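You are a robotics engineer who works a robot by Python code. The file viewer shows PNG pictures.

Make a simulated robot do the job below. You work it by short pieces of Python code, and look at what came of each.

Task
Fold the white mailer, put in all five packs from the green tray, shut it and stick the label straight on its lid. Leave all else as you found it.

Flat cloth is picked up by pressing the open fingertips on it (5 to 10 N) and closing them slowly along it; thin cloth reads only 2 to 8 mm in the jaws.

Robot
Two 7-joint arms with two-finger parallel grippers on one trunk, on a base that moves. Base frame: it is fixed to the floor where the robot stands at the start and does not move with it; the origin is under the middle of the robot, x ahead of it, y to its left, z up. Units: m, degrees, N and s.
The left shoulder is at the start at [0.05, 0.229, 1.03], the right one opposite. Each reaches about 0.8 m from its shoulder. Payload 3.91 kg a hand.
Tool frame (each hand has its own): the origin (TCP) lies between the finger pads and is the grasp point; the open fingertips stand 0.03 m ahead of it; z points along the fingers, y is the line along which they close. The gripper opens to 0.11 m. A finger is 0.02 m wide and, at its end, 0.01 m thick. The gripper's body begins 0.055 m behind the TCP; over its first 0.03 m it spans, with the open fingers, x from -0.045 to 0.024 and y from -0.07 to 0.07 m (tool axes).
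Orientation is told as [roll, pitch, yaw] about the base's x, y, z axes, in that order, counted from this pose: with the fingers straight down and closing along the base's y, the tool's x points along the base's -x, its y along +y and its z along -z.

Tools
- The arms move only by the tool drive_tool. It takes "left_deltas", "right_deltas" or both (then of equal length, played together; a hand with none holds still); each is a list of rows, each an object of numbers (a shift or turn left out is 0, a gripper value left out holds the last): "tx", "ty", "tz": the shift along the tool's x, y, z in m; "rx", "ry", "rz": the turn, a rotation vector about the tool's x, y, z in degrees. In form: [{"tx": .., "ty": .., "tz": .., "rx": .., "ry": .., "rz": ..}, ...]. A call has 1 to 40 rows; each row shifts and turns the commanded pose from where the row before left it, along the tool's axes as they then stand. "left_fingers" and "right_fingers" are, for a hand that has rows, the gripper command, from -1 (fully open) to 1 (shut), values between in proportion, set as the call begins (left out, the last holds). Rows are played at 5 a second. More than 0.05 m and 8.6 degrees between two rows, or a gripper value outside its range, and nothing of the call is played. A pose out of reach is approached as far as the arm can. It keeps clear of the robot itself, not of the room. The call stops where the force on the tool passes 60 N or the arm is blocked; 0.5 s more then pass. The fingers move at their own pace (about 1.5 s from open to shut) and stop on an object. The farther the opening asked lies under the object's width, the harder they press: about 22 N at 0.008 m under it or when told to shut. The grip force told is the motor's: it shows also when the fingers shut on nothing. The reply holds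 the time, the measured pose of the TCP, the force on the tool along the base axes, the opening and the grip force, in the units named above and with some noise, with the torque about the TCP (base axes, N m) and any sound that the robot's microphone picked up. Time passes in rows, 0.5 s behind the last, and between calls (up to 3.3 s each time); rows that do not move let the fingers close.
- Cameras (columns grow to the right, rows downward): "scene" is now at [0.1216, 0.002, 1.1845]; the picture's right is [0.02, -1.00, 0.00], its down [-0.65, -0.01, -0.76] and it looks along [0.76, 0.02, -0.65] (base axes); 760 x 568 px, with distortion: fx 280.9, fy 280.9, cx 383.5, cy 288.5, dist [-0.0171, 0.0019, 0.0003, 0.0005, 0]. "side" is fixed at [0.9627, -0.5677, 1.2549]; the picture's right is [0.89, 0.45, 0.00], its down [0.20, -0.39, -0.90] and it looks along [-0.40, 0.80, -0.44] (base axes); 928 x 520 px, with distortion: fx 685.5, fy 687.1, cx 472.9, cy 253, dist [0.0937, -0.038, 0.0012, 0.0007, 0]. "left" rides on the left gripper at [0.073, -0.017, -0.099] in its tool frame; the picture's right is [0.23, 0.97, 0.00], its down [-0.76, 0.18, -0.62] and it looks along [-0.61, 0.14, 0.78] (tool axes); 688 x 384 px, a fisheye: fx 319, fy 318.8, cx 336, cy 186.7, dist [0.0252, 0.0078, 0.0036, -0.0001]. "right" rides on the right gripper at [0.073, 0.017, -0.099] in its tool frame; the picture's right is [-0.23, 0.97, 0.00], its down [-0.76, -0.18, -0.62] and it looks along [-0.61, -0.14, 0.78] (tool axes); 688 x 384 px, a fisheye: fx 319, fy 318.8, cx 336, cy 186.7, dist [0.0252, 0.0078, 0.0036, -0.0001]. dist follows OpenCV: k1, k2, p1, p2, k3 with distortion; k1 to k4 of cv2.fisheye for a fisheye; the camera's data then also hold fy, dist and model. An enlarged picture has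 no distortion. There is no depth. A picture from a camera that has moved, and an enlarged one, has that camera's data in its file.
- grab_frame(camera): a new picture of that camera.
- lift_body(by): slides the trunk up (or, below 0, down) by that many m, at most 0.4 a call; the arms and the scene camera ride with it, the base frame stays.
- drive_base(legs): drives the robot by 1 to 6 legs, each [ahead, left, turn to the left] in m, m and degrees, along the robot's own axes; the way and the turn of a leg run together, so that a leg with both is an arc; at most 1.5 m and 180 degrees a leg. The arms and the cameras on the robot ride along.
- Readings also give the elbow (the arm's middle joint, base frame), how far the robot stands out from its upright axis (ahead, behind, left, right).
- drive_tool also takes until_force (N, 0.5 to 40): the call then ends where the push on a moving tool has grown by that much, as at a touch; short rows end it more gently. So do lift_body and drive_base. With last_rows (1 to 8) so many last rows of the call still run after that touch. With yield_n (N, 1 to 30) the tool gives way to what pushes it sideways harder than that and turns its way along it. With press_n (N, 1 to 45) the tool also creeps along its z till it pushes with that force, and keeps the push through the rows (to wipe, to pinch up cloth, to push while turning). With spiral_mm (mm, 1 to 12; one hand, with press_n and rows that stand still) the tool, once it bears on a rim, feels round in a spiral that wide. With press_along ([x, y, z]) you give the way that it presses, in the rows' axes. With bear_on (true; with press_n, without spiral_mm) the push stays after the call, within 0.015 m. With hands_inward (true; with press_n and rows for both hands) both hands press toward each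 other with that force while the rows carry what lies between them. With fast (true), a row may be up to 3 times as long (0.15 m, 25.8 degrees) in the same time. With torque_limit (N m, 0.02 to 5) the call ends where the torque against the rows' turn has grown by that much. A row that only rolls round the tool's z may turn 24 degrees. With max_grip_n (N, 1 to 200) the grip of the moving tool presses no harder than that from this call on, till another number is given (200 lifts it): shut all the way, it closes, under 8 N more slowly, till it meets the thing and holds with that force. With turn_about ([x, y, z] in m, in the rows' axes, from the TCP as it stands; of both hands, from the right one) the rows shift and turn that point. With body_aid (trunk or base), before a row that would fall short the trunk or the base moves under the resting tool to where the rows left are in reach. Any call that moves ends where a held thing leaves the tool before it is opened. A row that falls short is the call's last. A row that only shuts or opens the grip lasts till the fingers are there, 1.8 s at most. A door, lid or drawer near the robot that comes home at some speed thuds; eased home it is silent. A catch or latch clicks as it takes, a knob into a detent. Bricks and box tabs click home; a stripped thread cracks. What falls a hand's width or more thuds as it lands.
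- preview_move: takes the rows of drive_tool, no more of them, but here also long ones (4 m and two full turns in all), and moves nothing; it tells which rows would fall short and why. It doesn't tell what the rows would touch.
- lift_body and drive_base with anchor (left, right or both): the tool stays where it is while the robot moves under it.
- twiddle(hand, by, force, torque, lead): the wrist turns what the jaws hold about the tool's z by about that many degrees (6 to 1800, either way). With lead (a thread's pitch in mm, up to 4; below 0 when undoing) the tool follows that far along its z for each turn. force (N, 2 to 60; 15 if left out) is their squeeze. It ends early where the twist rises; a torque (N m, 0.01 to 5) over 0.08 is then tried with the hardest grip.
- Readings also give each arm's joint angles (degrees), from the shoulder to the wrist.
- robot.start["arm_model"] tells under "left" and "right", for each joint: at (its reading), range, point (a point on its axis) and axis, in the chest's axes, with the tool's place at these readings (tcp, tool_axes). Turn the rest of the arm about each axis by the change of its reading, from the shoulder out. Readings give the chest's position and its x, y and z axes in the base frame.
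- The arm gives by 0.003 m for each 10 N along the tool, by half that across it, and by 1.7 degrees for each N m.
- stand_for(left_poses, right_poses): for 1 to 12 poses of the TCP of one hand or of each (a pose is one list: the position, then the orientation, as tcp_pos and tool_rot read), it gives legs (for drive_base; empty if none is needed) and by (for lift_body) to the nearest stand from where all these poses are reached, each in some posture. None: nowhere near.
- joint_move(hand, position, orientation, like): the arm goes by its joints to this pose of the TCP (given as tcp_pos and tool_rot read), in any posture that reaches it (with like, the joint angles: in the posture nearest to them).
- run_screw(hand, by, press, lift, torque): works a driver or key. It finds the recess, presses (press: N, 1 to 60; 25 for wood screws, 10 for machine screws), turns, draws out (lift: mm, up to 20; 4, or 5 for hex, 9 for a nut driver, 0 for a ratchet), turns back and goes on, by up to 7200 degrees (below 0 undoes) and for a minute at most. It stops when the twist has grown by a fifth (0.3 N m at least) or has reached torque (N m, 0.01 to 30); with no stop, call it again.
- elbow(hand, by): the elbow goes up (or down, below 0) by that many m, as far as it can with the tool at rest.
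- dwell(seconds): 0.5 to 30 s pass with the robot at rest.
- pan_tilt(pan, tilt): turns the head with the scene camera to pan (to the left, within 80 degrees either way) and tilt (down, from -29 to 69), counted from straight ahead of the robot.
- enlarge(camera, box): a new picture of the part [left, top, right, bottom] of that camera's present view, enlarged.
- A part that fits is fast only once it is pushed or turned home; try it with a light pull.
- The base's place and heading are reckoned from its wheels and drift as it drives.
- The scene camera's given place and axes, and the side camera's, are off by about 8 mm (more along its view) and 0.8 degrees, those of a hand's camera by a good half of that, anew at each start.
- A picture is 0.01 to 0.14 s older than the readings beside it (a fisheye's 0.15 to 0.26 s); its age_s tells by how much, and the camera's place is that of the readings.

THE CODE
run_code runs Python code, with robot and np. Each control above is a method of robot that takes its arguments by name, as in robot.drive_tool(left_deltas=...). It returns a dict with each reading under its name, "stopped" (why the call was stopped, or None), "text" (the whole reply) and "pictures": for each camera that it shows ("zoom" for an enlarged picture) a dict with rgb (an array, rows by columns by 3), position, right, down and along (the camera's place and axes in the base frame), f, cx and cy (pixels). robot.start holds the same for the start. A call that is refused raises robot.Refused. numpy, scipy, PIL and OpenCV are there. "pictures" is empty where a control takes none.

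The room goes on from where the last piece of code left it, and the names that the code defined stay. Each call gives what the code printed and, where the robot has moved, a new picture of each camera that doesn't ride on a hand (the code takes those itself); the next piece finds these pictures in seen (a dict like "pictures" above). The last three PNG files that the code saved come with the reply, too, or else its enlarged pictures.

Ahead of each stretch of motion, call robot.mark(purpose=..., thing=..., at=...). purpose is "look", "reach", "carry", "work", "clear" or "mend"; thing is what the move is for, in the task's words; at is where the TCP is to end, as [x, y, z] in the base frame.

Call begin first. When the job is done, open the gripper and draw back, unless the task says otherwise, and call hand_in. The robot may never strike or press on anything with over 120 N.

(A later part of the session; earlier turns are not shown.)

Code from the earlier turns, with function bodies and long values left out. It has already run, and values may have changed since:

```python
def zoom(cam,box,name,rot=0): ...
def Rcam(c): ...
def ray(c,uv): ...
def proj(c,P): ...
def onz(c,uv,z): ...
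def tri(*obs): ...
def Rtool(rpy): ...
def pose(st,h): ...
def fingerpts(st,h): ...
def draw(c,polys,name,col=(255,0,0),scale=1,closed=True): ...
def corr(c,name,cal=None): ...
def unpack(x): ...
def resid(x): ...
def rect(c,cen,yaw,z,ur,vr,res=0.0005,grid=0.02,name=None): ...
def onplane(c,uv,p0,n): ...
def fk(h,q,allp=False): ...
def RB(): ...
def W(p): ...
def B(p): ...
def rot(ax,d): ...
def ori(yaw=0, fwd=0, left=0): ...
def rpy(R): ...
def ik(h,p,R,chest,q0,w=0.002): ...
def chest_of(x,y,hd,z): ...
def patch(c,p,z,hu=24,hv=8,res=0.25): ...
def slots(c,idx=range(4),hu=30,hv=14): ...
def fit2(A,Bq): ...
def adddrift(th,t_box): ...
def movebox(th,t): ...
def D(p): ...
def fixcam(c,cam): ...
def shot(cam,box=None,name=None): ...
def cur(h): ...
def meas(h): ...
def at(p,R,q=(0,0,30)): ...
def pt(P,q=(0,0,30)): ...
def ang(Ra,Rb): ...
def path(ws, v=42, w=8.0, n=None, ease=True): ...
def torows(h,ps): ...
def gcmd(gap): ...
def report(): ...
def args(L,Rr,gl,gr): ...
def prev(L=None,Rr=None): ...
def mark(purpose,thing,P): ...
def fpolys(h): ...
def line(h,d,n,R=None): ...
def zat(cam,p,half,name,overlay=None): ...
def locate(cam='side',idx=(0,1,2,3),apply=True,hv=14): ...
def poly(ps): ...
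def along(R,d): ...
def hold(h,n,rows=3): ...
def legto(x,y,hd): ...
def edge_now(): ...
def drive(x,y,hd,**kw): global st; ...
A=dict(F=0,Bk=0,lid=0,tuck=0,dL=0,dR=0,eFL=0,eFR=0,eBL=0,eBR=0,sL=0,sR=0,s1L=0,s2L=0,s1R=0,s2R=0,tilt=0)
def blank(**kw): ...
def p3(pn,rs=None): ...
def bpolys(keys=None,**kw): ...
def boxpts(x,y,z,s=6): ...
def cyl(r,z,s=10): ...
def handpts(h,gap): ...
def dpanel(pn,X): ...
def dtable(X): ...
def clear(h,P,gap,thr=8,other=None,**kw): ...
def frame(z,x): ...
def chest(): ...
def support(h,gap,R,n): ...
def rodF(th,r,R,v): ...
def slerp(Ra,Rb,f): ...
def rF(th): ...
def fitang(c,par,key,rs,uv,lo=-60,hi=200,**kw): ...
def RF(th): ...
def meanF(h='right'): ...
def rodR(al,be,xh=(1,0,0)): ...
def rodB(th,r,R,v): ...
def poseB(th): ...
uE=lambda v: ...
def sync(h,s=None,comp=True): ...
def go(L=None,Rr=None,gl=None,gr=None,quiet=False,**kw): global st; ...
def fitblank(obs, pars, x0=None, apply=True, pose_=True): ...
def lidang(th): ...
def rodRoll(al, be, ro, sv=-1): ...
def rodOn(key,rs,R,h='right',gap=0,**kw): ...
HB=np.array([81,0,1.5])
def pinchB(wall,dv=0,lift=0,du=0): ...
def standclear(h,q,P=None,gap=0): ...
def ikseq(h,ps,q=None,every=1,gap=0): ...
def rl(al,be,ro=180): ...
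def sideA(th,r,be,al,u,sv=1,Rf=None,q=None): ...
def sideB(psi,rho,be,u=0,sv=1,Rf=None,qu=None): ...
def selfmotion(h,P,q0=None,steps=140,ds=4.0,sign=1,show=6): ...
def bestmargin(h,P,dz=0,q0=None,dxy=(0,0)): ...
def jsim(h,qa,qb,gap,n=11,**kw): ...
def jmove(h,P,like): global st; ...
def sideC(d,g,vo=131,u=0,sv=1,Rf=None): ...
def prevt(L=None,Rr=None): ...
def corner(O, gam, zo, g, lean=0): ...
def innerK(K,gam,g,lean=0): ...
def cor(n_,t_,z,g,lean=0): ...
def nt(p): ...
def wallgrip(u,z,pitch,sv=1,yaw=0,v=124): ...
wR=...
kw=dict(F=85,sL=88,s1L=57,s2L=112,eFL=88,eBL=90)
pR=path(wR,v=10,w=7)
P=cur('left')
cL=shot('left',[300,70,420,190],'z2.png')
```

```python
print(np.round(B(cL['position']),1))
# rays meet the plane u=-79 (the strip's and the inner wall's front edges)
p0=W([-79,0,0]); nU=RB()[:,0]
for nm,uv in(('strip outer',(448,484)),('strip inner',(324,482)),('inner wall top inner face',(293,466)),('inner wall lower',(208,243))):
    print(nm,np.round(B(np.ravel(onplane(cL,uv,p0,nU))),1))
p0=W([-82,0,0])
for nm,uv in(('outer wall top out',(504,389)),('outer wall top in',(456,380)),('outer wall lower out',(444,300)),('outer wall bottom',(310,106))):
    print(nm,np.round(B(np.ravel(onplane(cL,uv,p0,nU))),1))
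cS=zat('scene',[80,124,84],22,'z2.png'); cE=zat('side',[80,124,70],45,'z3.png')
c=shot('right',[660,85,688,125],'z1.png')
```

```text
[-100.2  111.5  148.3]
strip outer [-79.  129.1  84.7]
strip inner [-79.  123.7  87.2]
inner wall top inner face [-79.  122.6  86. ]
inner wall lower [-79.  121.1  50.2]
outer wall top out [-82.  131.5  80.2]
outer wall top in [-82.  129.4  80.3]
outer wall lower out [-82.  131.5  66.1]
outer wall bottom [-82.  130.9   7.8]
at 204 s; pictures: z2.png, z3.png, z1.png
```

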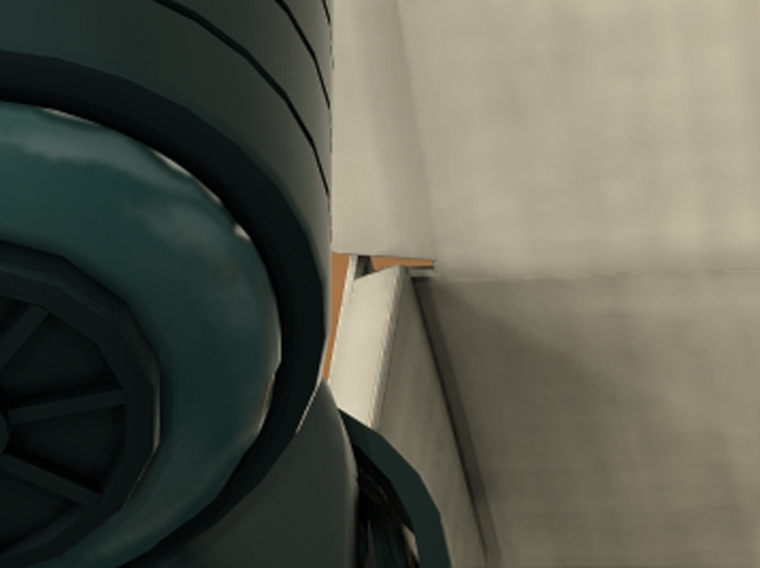

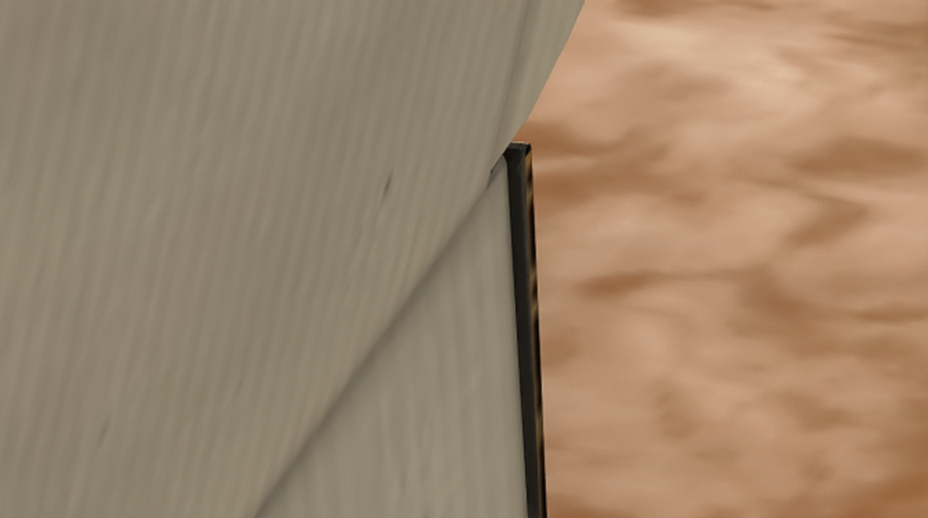

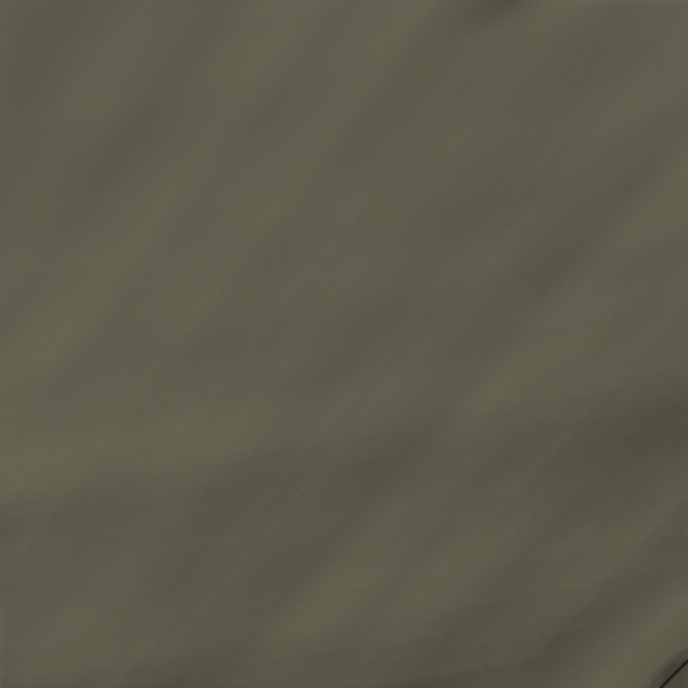

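```python
print(edge_now())
P0=meas('right'); Rt=rot('v',2.2); Pn=(HB+Rt@(P0[0]-HB),Rt@P0[1])
mark('work','back wall of the mailer',Pn); go(None,path([cur('right'),Pn],n=3,ease=False))
P=cur('left'); tip=pt(P); Rr=rot('u',1.6); P1=(tip+Rr@(P[0]-tip),Rr@P[1]); print(np.round(pt(P1,(-24,0,-55))-pt(P,(-24,0,-55)),1))
mark('work','left inner wall of the mailer',P1)
go([P]+path([P,P1],n=4,ease=False)+[P1]*2,None,press_n=45,press_along=along(P[1],[0,0,-1]))
cL=shot('left',[300,70,420,190],'z2.png')
cR2=zat('right',[30,121,20],60,'z1.png'); cS=zat('scene',[80,124,84],22,'z3.png')
```

```text
(np.float64(-48.82026693465196), np.float64(-6.97159579970225))
t 204.8 stopped: None
left tcp [-48.1 129.3  38. ] tip [-54.3 129.5   8.6] err [ 0.6  1.3 10. ] 0.1 F [-4.2  8.9 34.9] M [-0.16 -1.36 -0.2 ] gap 0.0094 grip 7.3 q [ 57  42 -82 121  74 -92  80]
right tcp [  27.2 -124.8   33.5] tip [  27.  -124.8    3.5] err [-1.9 -1.5 -2.2] 1.3 F [3.8 1.5 0.1] M [-0.12 -0.69  0.12] gap 0.0026 grip 22.0 q [  66   36  -88  110 -112   85 -109]
   | right joints allow a turn about the tool's z of: [300.0, -60.0]
   | stops so far: 1, the hardest at 79 N
[ 0.  -2.2 -0.1]
t 206.3 stopped: None
left tcp [-47.6 127.7  35.1] tip [-53.1 128.4   5.6] err [1.2 0.6 7.1] 1.5 F [-7.1 15.4 46.5] M [-0.66 -1.9  -0.18] gap 0.0103 grip 6.7 q [ 57  42 -83 121  72 -93  81]
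right tcp [  28.1 -123.6   34.2] tip [  27.5 -123.6    4.2] err [-1.  -0.3 -1.5] 0.7 F [4.4 0.3 2.2] M [-0.09 -0.32  0.08] gap 0.0024 grip 22.2 q [  66   36  -88  109 -111   86 -110]
   | left_mean force: [-9.1, 12.53, 46.39]
   | right_mean force: [4.66, 2.34, 2.35]
   | left joints allow a turn about the tool's z of: [250.0, -100.0]
   | heard: click, click
   | stops so far: 1, the hardest at 79 N
at 206 s; pictures: scene, side, z2.png, z1.png, z3.png
```

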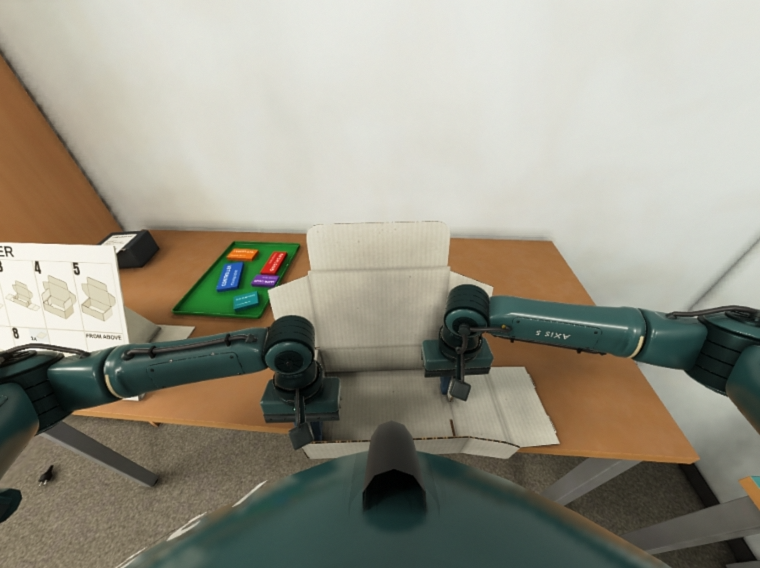

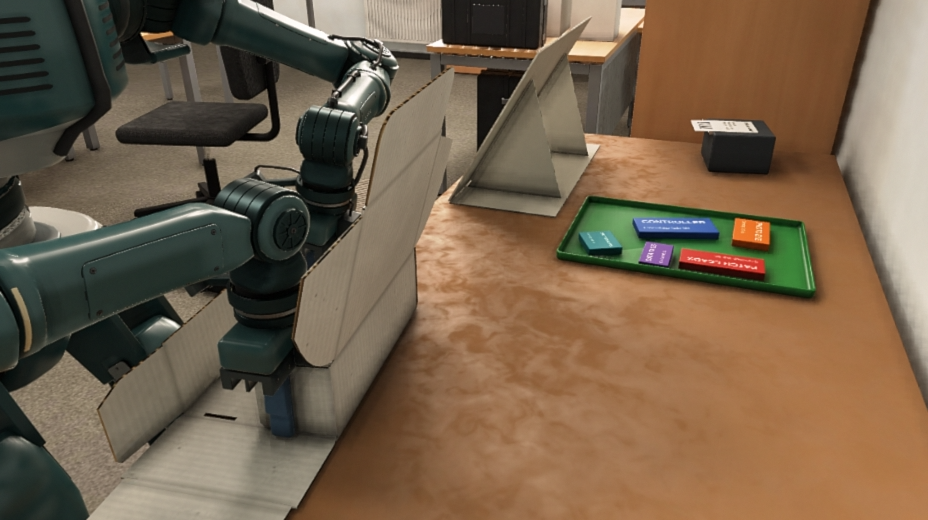

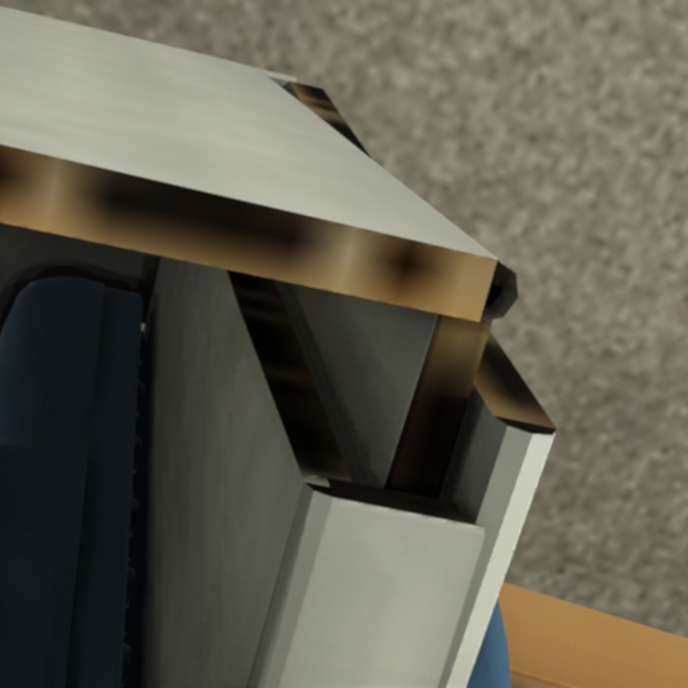

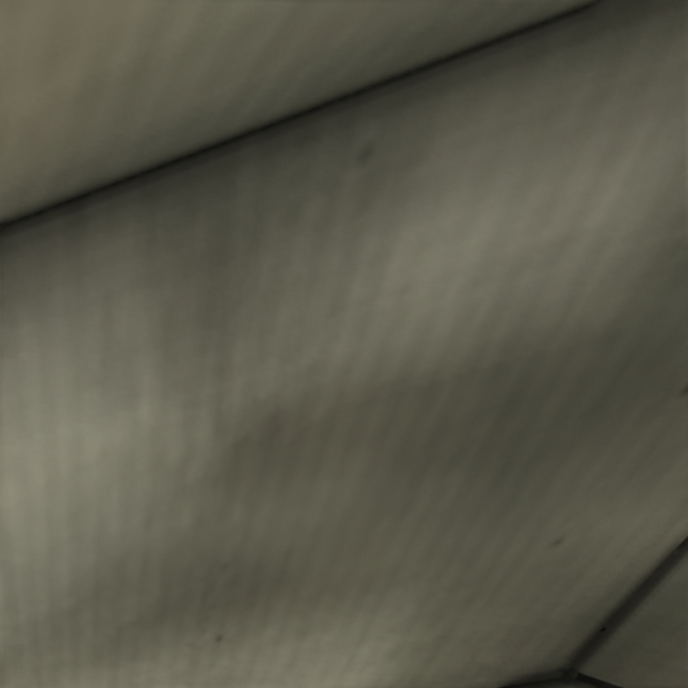

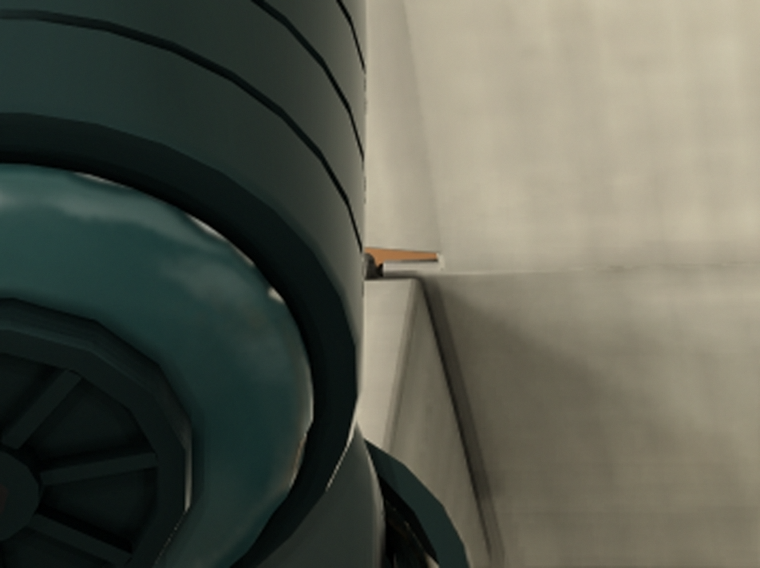

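```python
A.update(F=86,Bk=87,sL=90,s1L=90,s2L=90,eFL=90,eBL=90,eBR=87)
mL=meas('left'); mR=meas('right')
PL=(mL[0]+[0,0,0.5],mL[1])
pr=path([cur('right'),(mR[0]+[0,0,3],mR[1])],n=2,ease=False)+path([(mR[0]+[0,0,3],mR[1]),at([22,-125,55],ori(0)),at([0,-135,102],ori(0))],v=30)
pl=path([cur('left'),PL],n=3,ease=False)
for P in pr[::2]: print(np.round(pt(P)),clear('right',P,22,thr=5))
mark('clear','right back ear of the mailer',pr[-1])
go(pl,pr,gr=22)
cD=zat('side',[0,-120,40],170,'z1.png',bpolys()); cS=zat('scene',[0,0,40],150,'z2.png',bpolys())
```

```text
[  28. -123.    6.] ['f-/eBR 5', 'f-/sR 3', 'f+/base 3']
[  27. -124.   21.] []
[  17. -127.   71.] []
[   0. -135.  102.] []
t 208.5 stopped: None
left tcp [-48.6 125.6  37. ] tip [-54.9 126.4   7.7] err [-0.9 -2.   1.4] 1.6 F [-3.7 -0.4 12.4] M [-0.48 -1.27  0.04] gap 0.0102 grip 6.4 q [ 57  41 -82 121  74 -93  81]
right tcp [  -1.3 -138.2  129.6] tip [  -1.5 -138.2   99.6] err [-1.3 -3.2 -2.4] 0.3 F [-0.1  0.   0. ] M [0.02 0.   0.03] gap 0.0224 grip 0.1 q [  74   42  -81  123 -101   95 -104]
   | left joints allow a turn about the tool's z of: [250.0, -100.0]
   | right joints allow a turn about the tool's z of: [280.0, -70.0]
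   | stops so far: 1, the hardest at 79 N
at 209 s; pictures: scene, side, z1.png, z2.png
```

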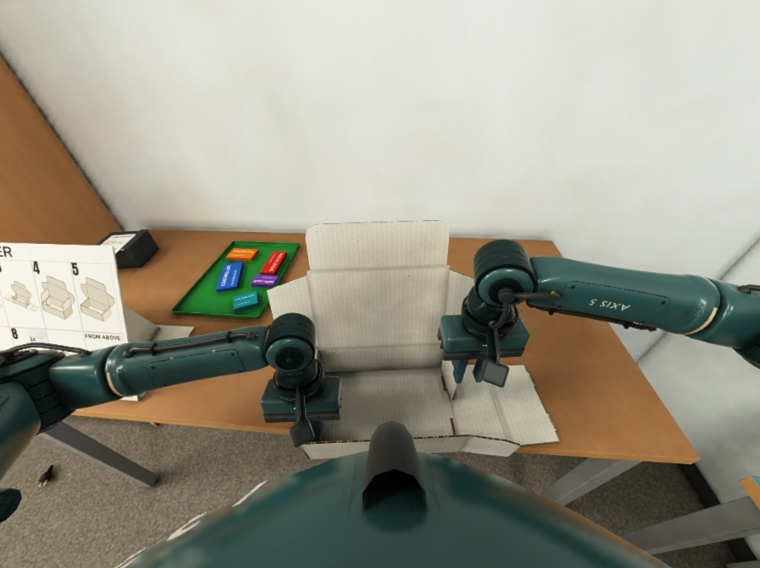

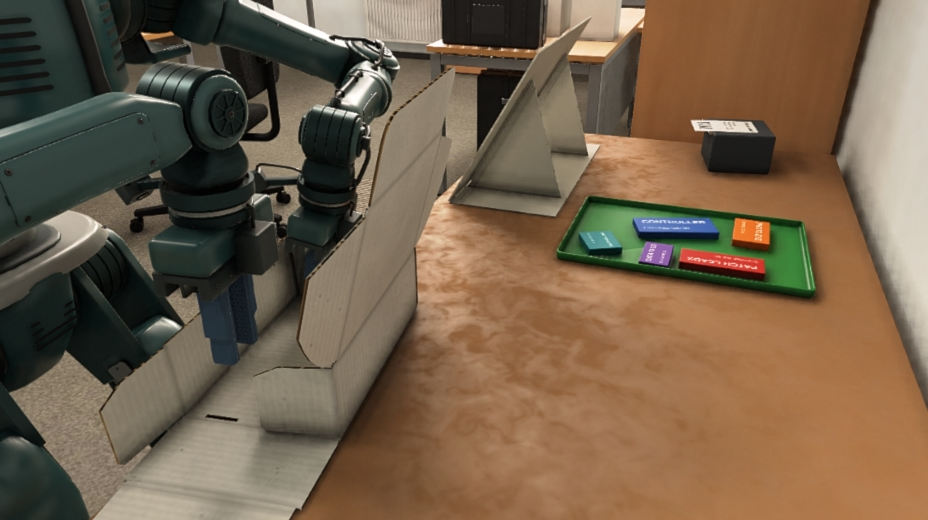

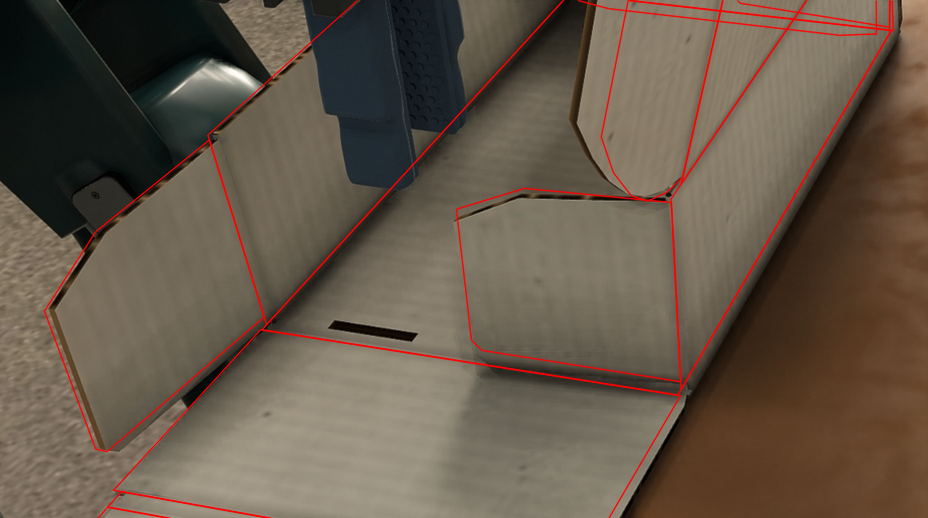

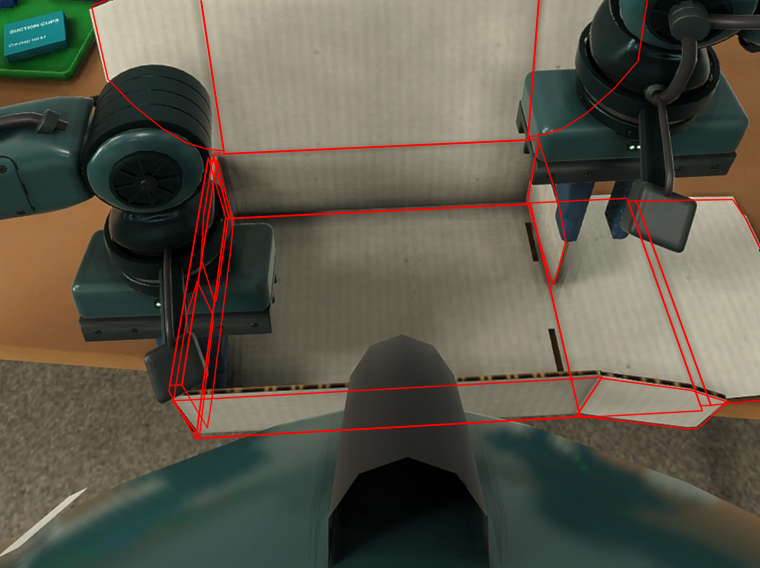

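```python
ue,rel=edge_now(); Rz=rot('z',rel); sh=Rz@np.array([115+ue*np.cos(np.radians(rel)),45,0.]); print(np.round(sh,1),rel)
def carry(P,f,dz=0,roll=0):
    Rk=rot('z',rel*f); Rr=rot('u',-roll); p0=np.array([0,129,0.])
    return (Rk@(p0+Rr@(P[0]-p0))+sh*f+[0,0,dz],Rk@Rr@P[1])
PL=cur('left')
pl=[PL,PL]+path([PL,carry(PL,0.03,11,1.5),carry(PL,0.5,14,2),carry(PL,0.97,10,1.5),carry(PL,1,0,0)],v=14,w=3)
Ps=carry(at([-116,-184,98],ori(0)),1)
pr=path([cur('right'),at([-20,-137,118],ori(-2)),(Ps[0]+[0,0,18],Ps[1]),Ps],n=len(pl))
ikseq('left',pl,every=4); ikseq('right',pr,every=4); print(len(pl))
mark('carry','mailer',pl[-1])
go(pl,pr,gl=0,gr=0,max_grip_n=200)
movebox(rel,sh[:2]); report()
cD=zat('side',[0,-120,40],170,'z1.png',bpolys()); cS=zat('scene',[0,0,40],150,'z2.png',bpolys())
```

```text
[71.5 36.6  0. ] -6.97159579970225
0 [ 57  41 -83 122  72 -93  82] 0.0 stand 157
4 [ 59  44 -81 120  75 -92  75] 0.0 stand 161
8 [ 61  45 -80 112  77 -92  63] 0.0 stand 157
11 [ 62  43 -81 106  76 -93  58] 0.0 stand 151
least to the stand 151
0 [  75   42  -81  123 -100   95 -103] 0.0 stand 999
4 [ 75  43 -80 129 -98  97 -95] 0.0 stand 999
8 [ 74  43 -80 136 -99  98 -86] 0.0 stand 999
11 [  72   43  -82  135 -102   96  -86] 0.0 stand 999
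least to the stand 999
12
t 211.9 stopped: None
left tcp [ 39.5 166.7  37.2] tip [ 33.2 167.8   7.9] err [-0.2 -2.4  1.6] 1.9 F [-5.9  1.2 24.8] M [-0.66 -1.21 -0.01] gap 0.0091 grip 22.2 q [ 61  43 -80 105  77 -94  57]
right tcp [ -65.7 -134.7  127.9] tip [ -66.  -134.6   97.9] err [ 0.3 -2.7 -0.1] 0.6 F [-0.7 -0.  -0.2] M [0.01 0.01 0.01] gap 0.0001 grip 15.6 q [  71   44  -82  135 -102   96  -86]
   | left joints allow a turn about the tool's z of: [230.0, -120.0]
   | right joints allow a turn about the tool's z of: [260.0, -80.0]
   | stops so far: 1, the hardest at 79 N
t 211.9 stopped: None
left tcp [-47.5 125.2  37.2] tip [-54.  125.6   7.9] err [ 0.1 -2.5  1.6] 1.9 F [-6.   0.5 24.8] M [-0.5  -1.28 -0.01] gap 0.0091 grip 22.2 q [ 61  43 -80 105  77 -94  57]
right tcp [-115.4 -186.7  127.9] tip [-115.7 -186.6   97.9] err [ 0.6 -2.7 -0.1] 0.6 F [-0.7 -0.1 -0.2] M [0.01 0.01 0.01] gap 0.0001 grip 15.6 q [  71   44  -82  135 -102   96  -86]
   | left joints allow a turn about the tool's z of: [230.0, -120.0]
   | right joints allow a turn about the tool's z of: [260.0, -80.0]
   | stops so far: 1, the hardest at 79 N
at 212 s; pictures: scene, side, z1.png, z2.png
```

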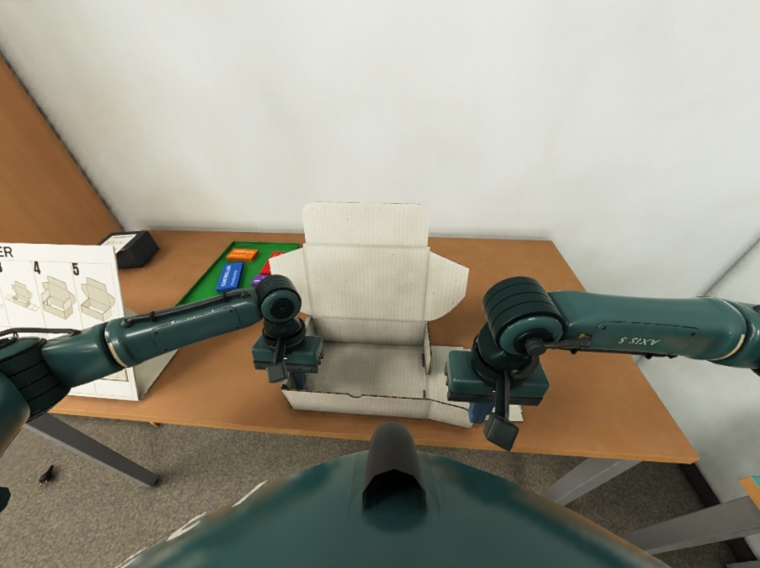

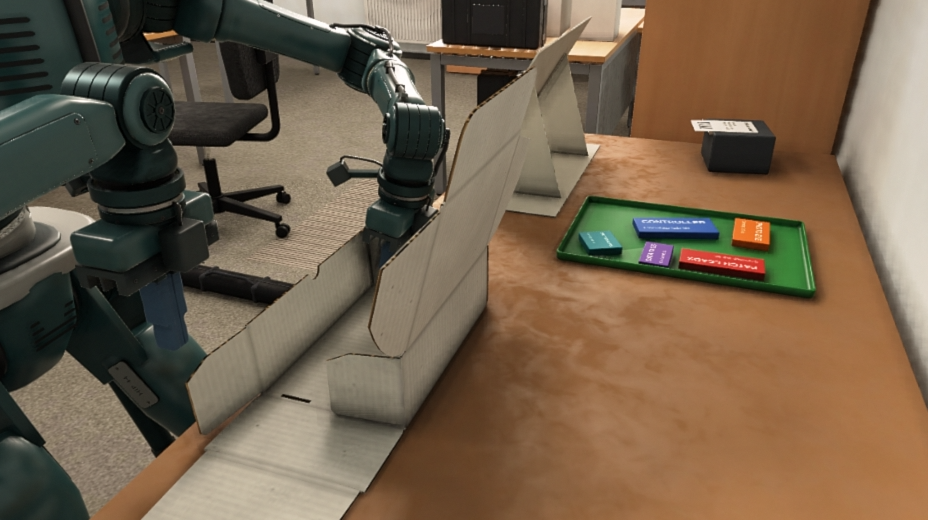

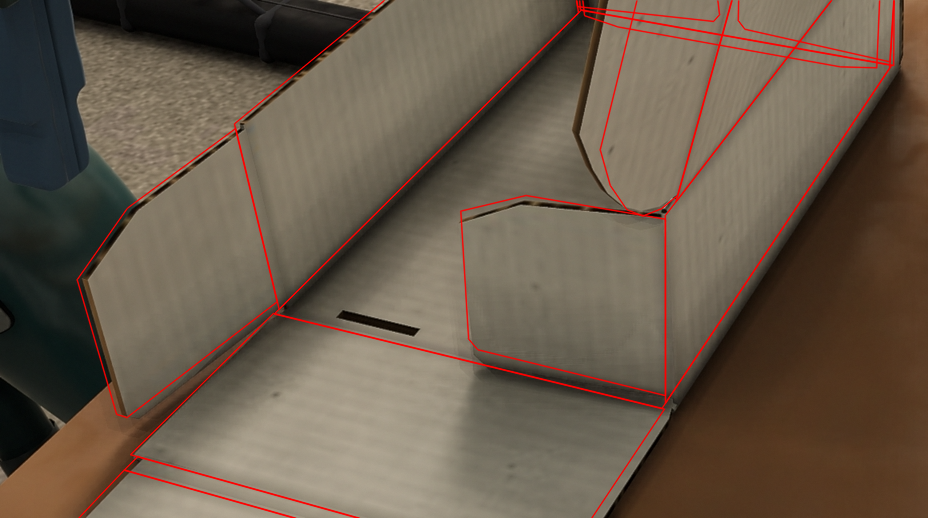

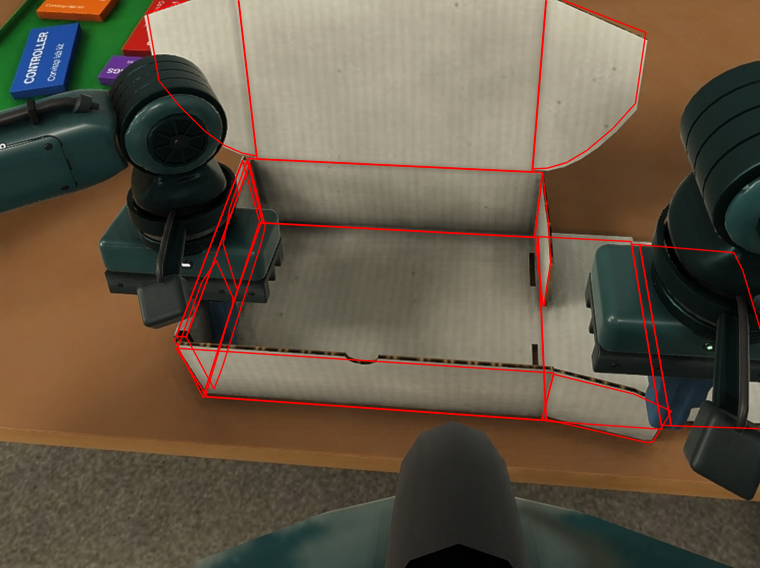

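```python
A.update(Bk=88,F=86.5,eFR=-8,dR=10)
Ro=ori(0)
def earP(e): return rodOn('eFR',(53,58),Ro,'right',0,eFR=e)
w1=[cur('right'),at([-114,-184,66],Ro),earP(-11),earP(15),earP(40),earP(65),earP(90),earP(115),earP(140),earP(162)]
w2=[earP(162),earP(140),earP(115),earP(95),earP(78)]
for e in(-8,40,90,115,140,162): print(e,np.round(pt(earP(e))),clear('right',earP(e),0,thr=6,eFR=e,other=(meas('left'),10)))
p=path(w1,v=24)+[w1[-1]]*3+path(w2,v=24); print(len(p)); ikseq('right',p,every=4)
mark('work','right front ear of the mailer',w1[-1]); go(None,p)
cD=zat('side',[0,-120,40],170,'z1.png',bpolys(eFR=88)); cS=zat('scene',[0,-100,40],90,'z2.png',bpolys(eFR=88))
cR=shot('right',None,None); draw(cR,bpolys(['F','eFR','eBR','sR'],eFR=88),'z3.png',scale=1.5);
```

```text
-8 [-105. -180.   53.] ['f-/eFR 0', 'f+/eFR 0']
40 [ -59. -179.   56.] ['f-/eFR 6', 'f+/eFR 0']
90 [ -27. -136.   58.] ['f+/eFR 0']
115 [ -26. -113.   58.] ['f+/eFR 0']
140 [-36. -90.  57.] ['f+/eFR 0']
162 [-53. -74.  56.] ['f-/eFR 3', 'f+/eFR 0']
19
0 [  70   43  -83  135 -105   95  -86] 0.0 stand 999
4 [  69   41  -85  121 -108   91  -97] 0.0 stand 999
8 [  71   25  -85  108 -107   93  -94] 0.0 stand 999
12 [  70   21  -86  109 -108   93  -89] 0.0 stand 999
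16 [  71   29  -84  109 -107   92  -96] 0.0 stand 999
18 [  70   34  -84  114 -107   92  -98] 0.0 stand 999
least to the stand 999
t 216.2 stopped: None
left tcp [-47.2 125.1  37.2] tip [-53.6 125.4   7.9] err [ 0.4 -2.6  1.6] 1.8 F [-4.9  0.1 24.2] M [-0.45 -1.23  0.02] gap 0.0091 grip 22.2 q [ 61  43 -79 105  77 -94  57]
right tcp [ -32.5 -151.4   85.7] tip [ -32.7 -151.3   55.7] err [-1.6 -1.7 -2. ] 0.5 F [ 0.2 -0.5 -0.6] M [ 0.02 -0.02 -0.01] gap 0.0001 grip 15.7 q [  70   35  -84  114 -106   91  -98]
   | right joints allow a turn about the tool's z of: [280.0, -70.0]
   | stops so far: 1, the hardest at 79 N
at 216 s; pictures: scene, side, z1.png, z2.png, z3.png
```

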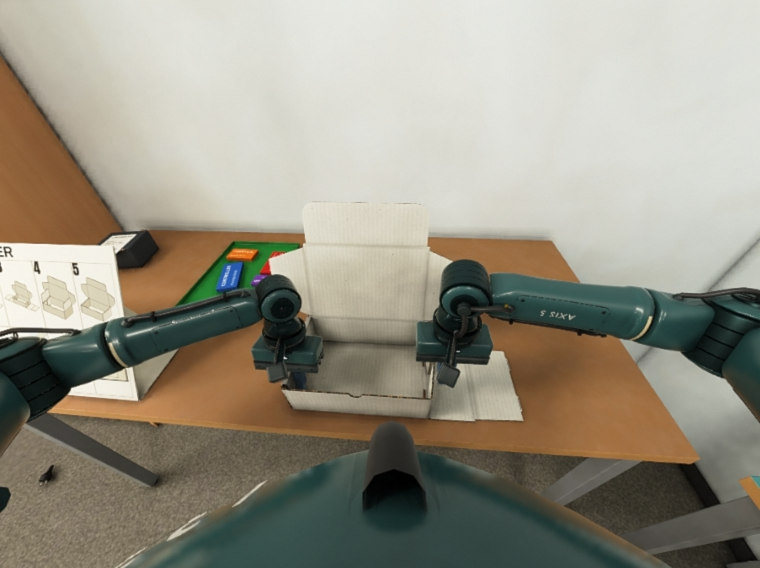

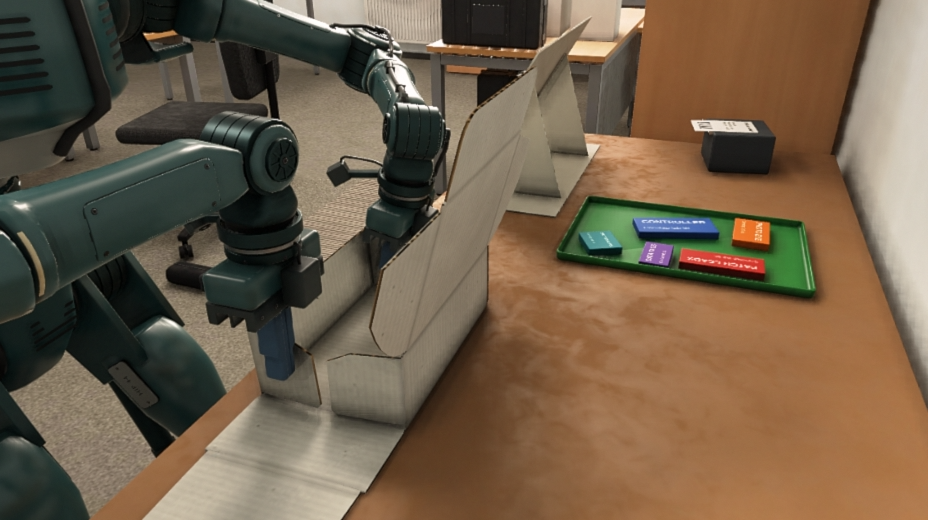

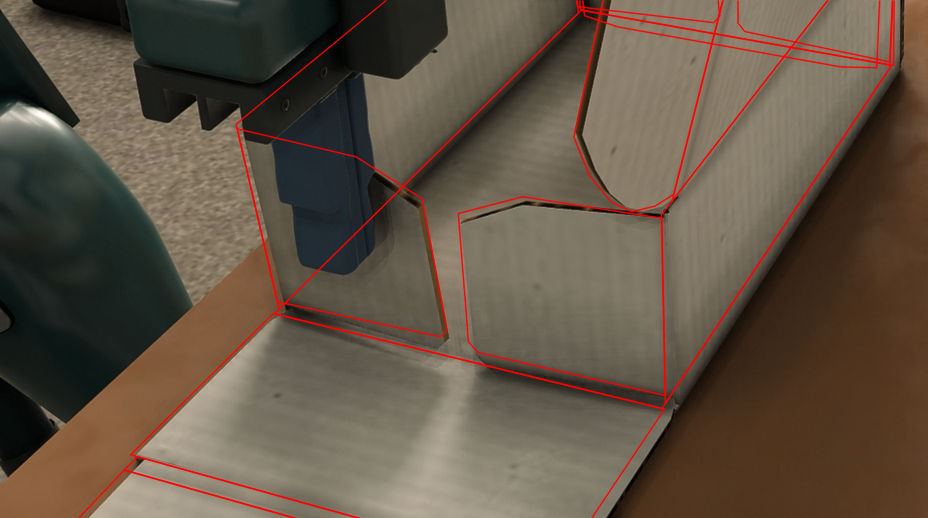

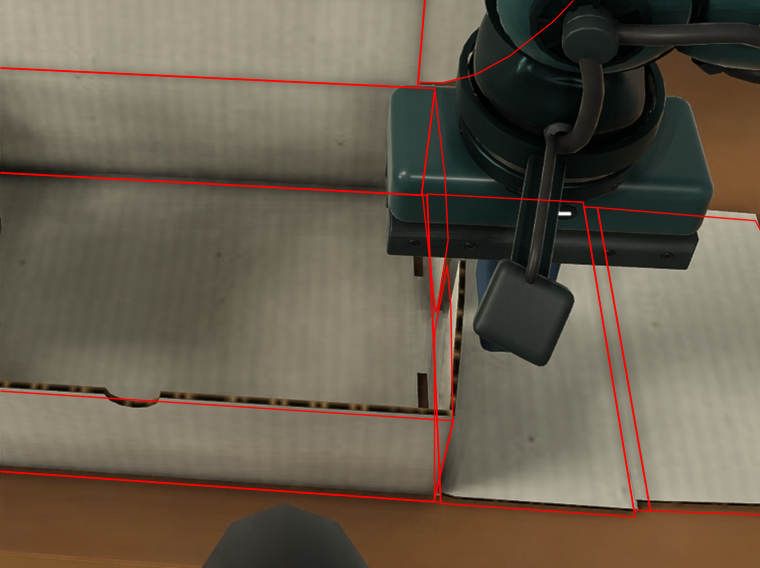

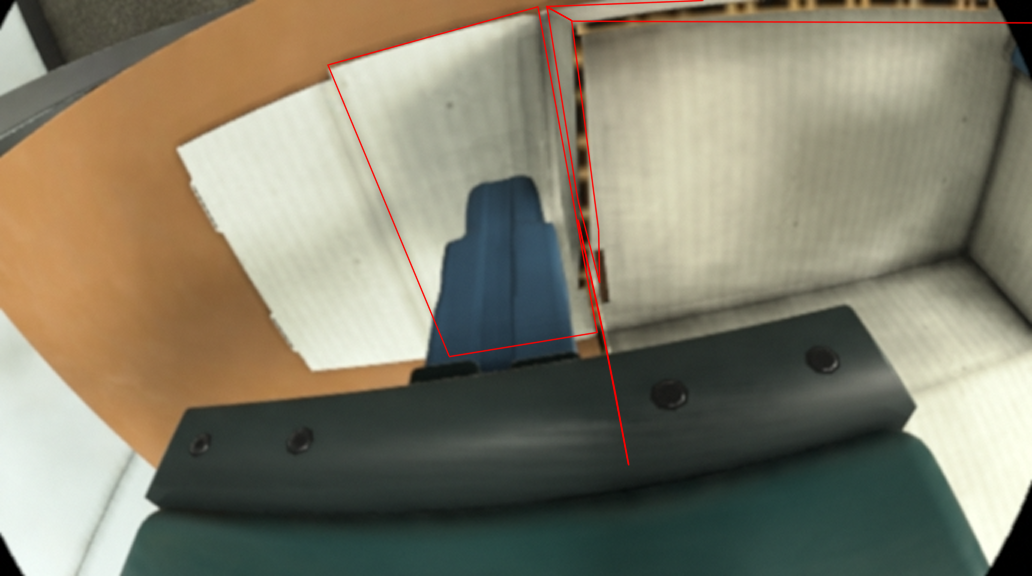

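```python
A.update(F=87.5,Bk=88.3,eFR=84.5,eBR=86)
def RRr(be,pitch=0): return rot('v',pitch)@rodRoll(0,be,180,sv=-1)
def QUR(g): return (0,g/2+10,30)
def sideAR(th,r,be,u,g,pitch=0):
    t=np.radians(th); off=1.5+max(0,(170.5-r)*np.tan(np.radians(be-th)))
    return at([u,-(127.5+r*np.cos(t)+off*np.sin(t)),1.5+r*np.sin(t)-off*np.cos(t)],RRr(be,pitch),QUR(g))
PL0=cur('left')
def rollL(a,dz=0):
    Rr=rot('u',-a); p0=np.array([0,129,0.]); return (p0+Rr@(PL0[0]-p0)+[0,0,dz],Rr@PL0[1])
wr=[cur('right'),at([-25,-205,88],RRr(76),QUR(0)),at([-15,-285,92],RRr(56),QUR(0)),at([-10,-322,66],RRr(43),QUR(0)),at([-10,-317,36],RRr(40),QUR(0)),at([-10,-282,32],RRr(40),QUR(0))]
pr=path(wr,v=30,w=7); n=len(pr)
pl=[PL0]+path([PL0,rollL(9.5,2)],n=6)
print(n,np.round(rot('u',-9)@np.array([0,-430,0])+[0,129,0]))
for P in pr: print(np.round(pt(P,QUR(0))),[c for c in clear('right',P,0) if 'table' in c or 'dR' in c])
KAR=[(17,155,40,-10),(30,154,42,-10),(45,153,48,-10)]
ikseq('right',pr+path([wr[-1]]+[sideAR(*k,0) for k in KAR]+[sideAR(60,153,56,-12,70),sideAR(75,154,65,-15,70),sideAR(90,155,73,-18,70)],v=22,w=5),every=3)
prevt(pl,pr)
```

```text
11 [   0. -296.   67.]
[ -30. -152.   66.] []
[ -28. -176.   80.] []
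[ -25. -202.   88.] []
[ -22. -228.   90.] []
[ -19. -255.   91.] []
[ -16. -281.   92.] []
[ -12. -305.   86.] []
[ -10. -322.   69.] []
[ -10. -319.   42.] []
[ -10. -295.   32.] []
[ -10. -282.   32.] []
0 [  70   39  -82  116 -105   89 -100] 0.0 stand 999
3 [  65   63  -74  120  -93   73 -122] 0.0 stand 999
6 [  54   79  -71  108  -63   59 -161] 0.0 stand 999
9 [   9   60  -22   98  -71   69 -170] 0.0 stand 999
12 [  12   61  -23  104  -74   69 -162] 0.0 stand 999
15 [  23   60  -27  113  -82   74 -145] 0.0 stand 999
18 [  36   55  -34  119  -93   86 -128] 0.0 stand 999
21 [  50   42  -44  120 -101  100 -112] 0.0 stand 999
22 [  52   40  -46  119 -102  102 -110] 0.0 stand 999
least to the stand 999
preview: every row is in reach
at 216 s; pictures: scene, side
```

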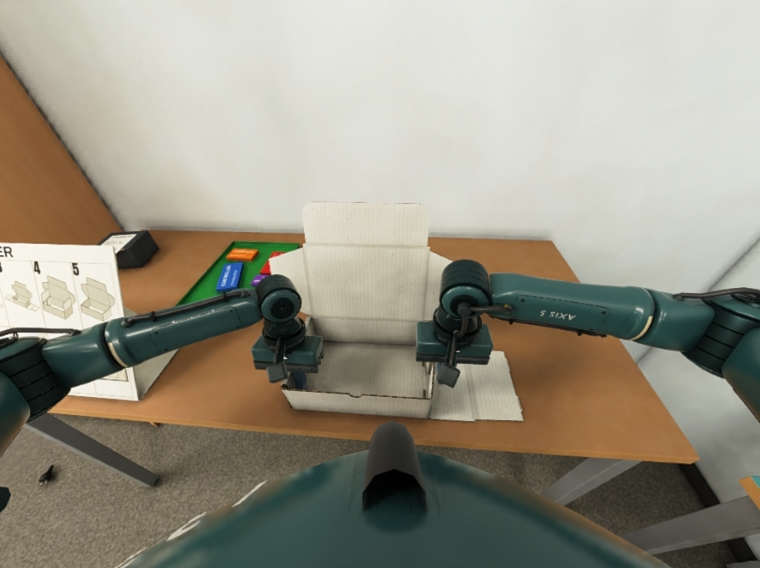

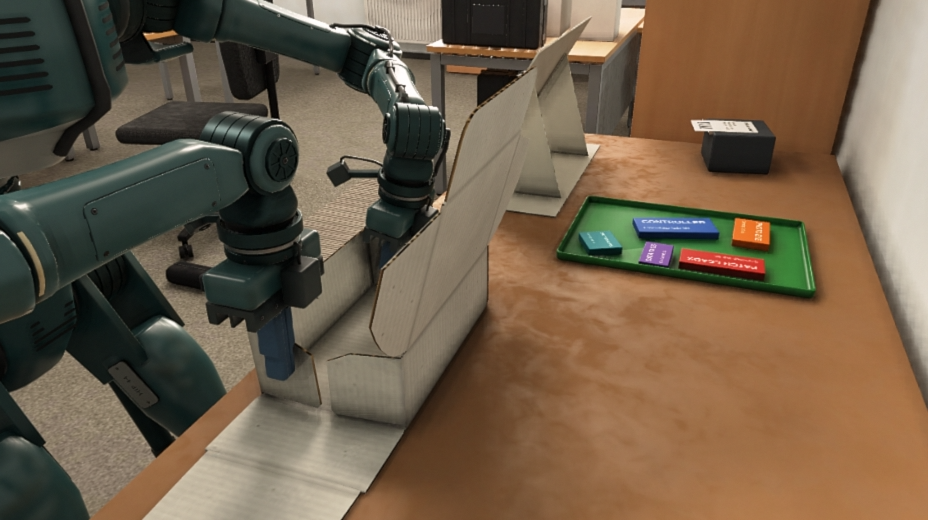

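```python
wr=[cur('right'),at([-25,-205,90],RRr(76),QUR(0)),at([-15,-285,96],RRr(57),QUR(0)),at([-10,-322,68],RRr(46),QUR(0)),at([-10,-316,36],RRr(43),QUR(0)),at([-10,-281,31],RRr(43),QUR(0))]
pr=path(wr,v=30,w=7)
mark('reach','right side panel of the mailer',pr[-1]); go(pl,pr)
def tilted(a,**kw):
    Rr=rot('u',-a); p0=np.array([0,129,0.]); return [poly((p3(pn)-p0)@Rr.T+p0) for pn in blank(**kw).values()]
cD=zat('side',[0,-180,60],230,'z1.png',tilted(8.5)); cS=zat('scene',[0,-200,50],100,'z2.png',tilted(8.5)+fpolys('right'))
```

```text
t 219.8 stopped: None
left tcp [-47.  132.6  36. ] tip [-53.4 128.5   7. ] err [ 0.6 -0.9 -1.3] 1.7 F [-2.  -3.7 20.8] M [-0.02 -1.02 -0.16] gap 0.0091 grip 21.3 q [ 59  47 -77 105  82 -87  50]
right tcp [ -10.4 -313.7   41.1] tip [ -10.7 -291.8   20.6] err [-0.4 -3.9 -3. ] 0.5 F [-0.1  0.2 -0.7] M [-0.01  0.02  0.01] gap 0.0001 grip 15.2 q [  18   65  -36  100  -70   63 -168]
   | left joints allow a turn about the tool's z of: [220.0, -120.0]
   | right joints allow a turn about the tool's z of: [350.0, 0.0]
   | stops so far: 1, the hardest at 79 N
at 220 s; pictures: scene, side, z1.png, z2.png
```

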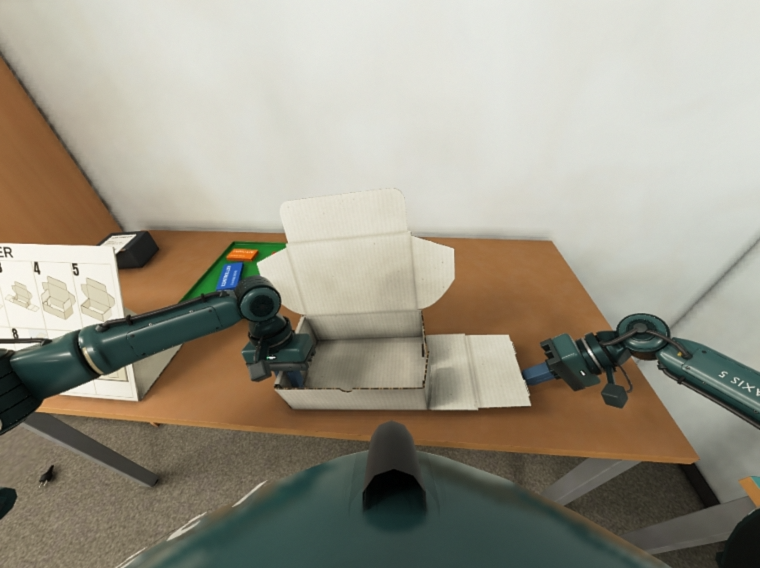

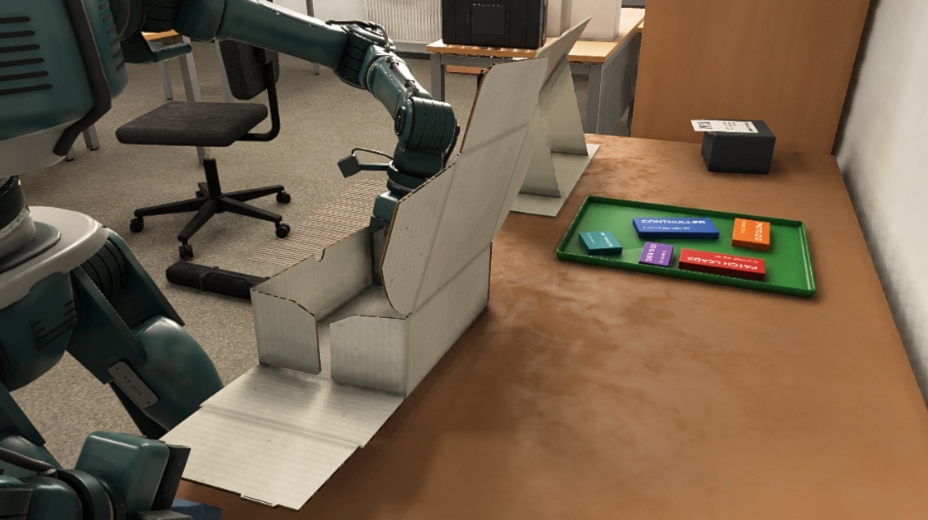

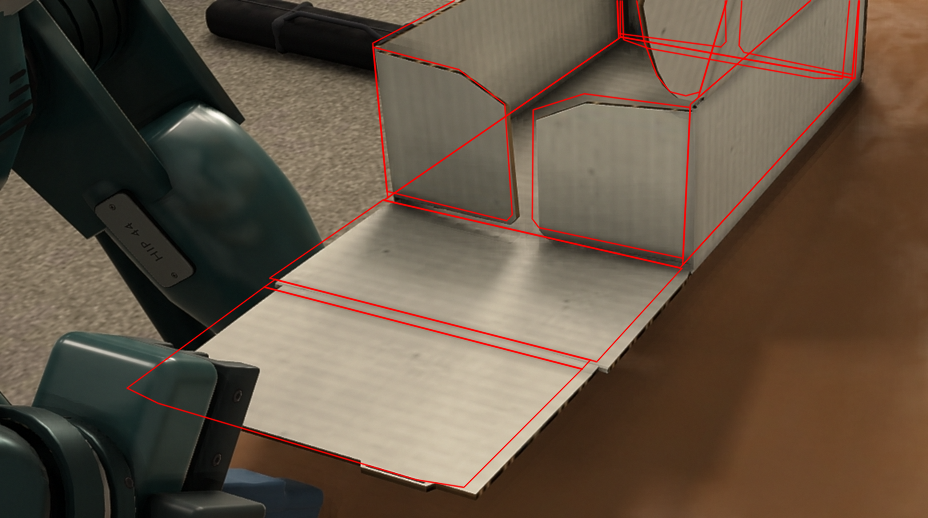

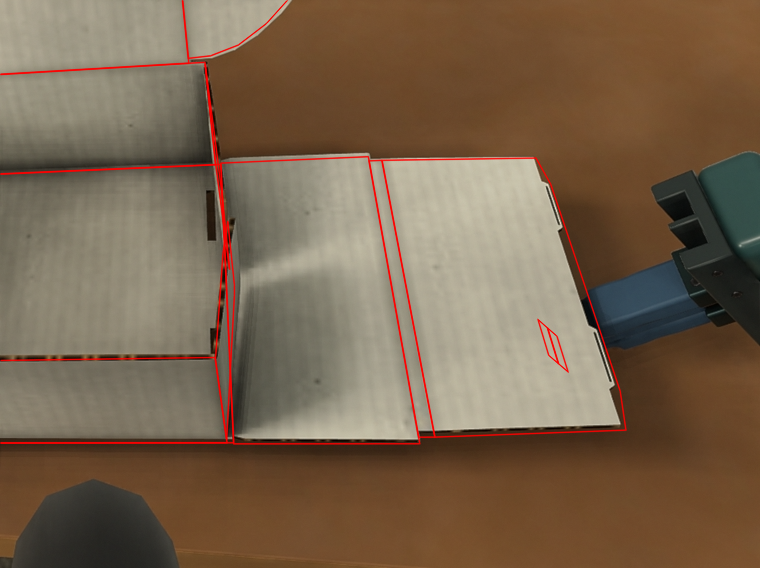

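```python
KAR=[(19,152,43,-10),(32,151,45,-10),(46,151,50,-10)]
pl=path([cur('left'),rollL(0,-1)],n=5)
pr=path([cur('right'),sideAR(*KAR[0],0)],n=3,ease=False)+path([sideAR(*k,0) for k in KAR],n=5,ease=False)
print([np.round(pt(P,QUR(0))).tolist() for P in pr])
mark('work','right side wall of the mailer',pr[-1]); go(pl,pr)
kw=dict(sR=44,s1R=3)
cD=zat('side',[0,-160,60],230,'z1.png',bpolys(**kw)); cS=zat('scene',[0,-170,60],100,'z2.png',bpolys(**kw)+fpolys('right'))
```

```text
[[-10.0, -279.0, 35.0], [-10.0, -277.0, 38.0], [-10.0, -274.0, 42.0], [-10.0, -269.0, 57.0], [-10.0, -262.0, 71.0], [-10.0, -254.0, 84.0], [-10.0, -245.0, 97.0], [-10.0, -234.0, 108.0]]
t 222.4 stopped: None
left tcp [-47.  127.   36.2] tip [-53.4 127.3   6.9] err [ 0.6 -0.7  1.6] 1.9 F [-5.  -1.5 26.7] M [-0.43 -1.22  0.04] gap 0.0091 grip 22.5 q [ 61  43 -80 104  77 -93  56]
right tcp [ -12.2 -262.3  121.8] tip [ -12.3 -243.    98.8] err [-2.2 -0.9 -2.9] 0.2 F [-1.3 -2.   0.6] M [-0.03  0.04  0.03] gap 0.0001 grip 15.2 q [  31   64  -38  114  -80   70 -143]
   | left joints allow a turn about the tool's z of: [230.0, -120.0]
   | right joints allow a turn about the tool's z of: [310.0, -30.0]
   | stops so far: 1, the hardest at 79 N
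at 222 s; pictures: scene, side, z1.png, z2.png
```

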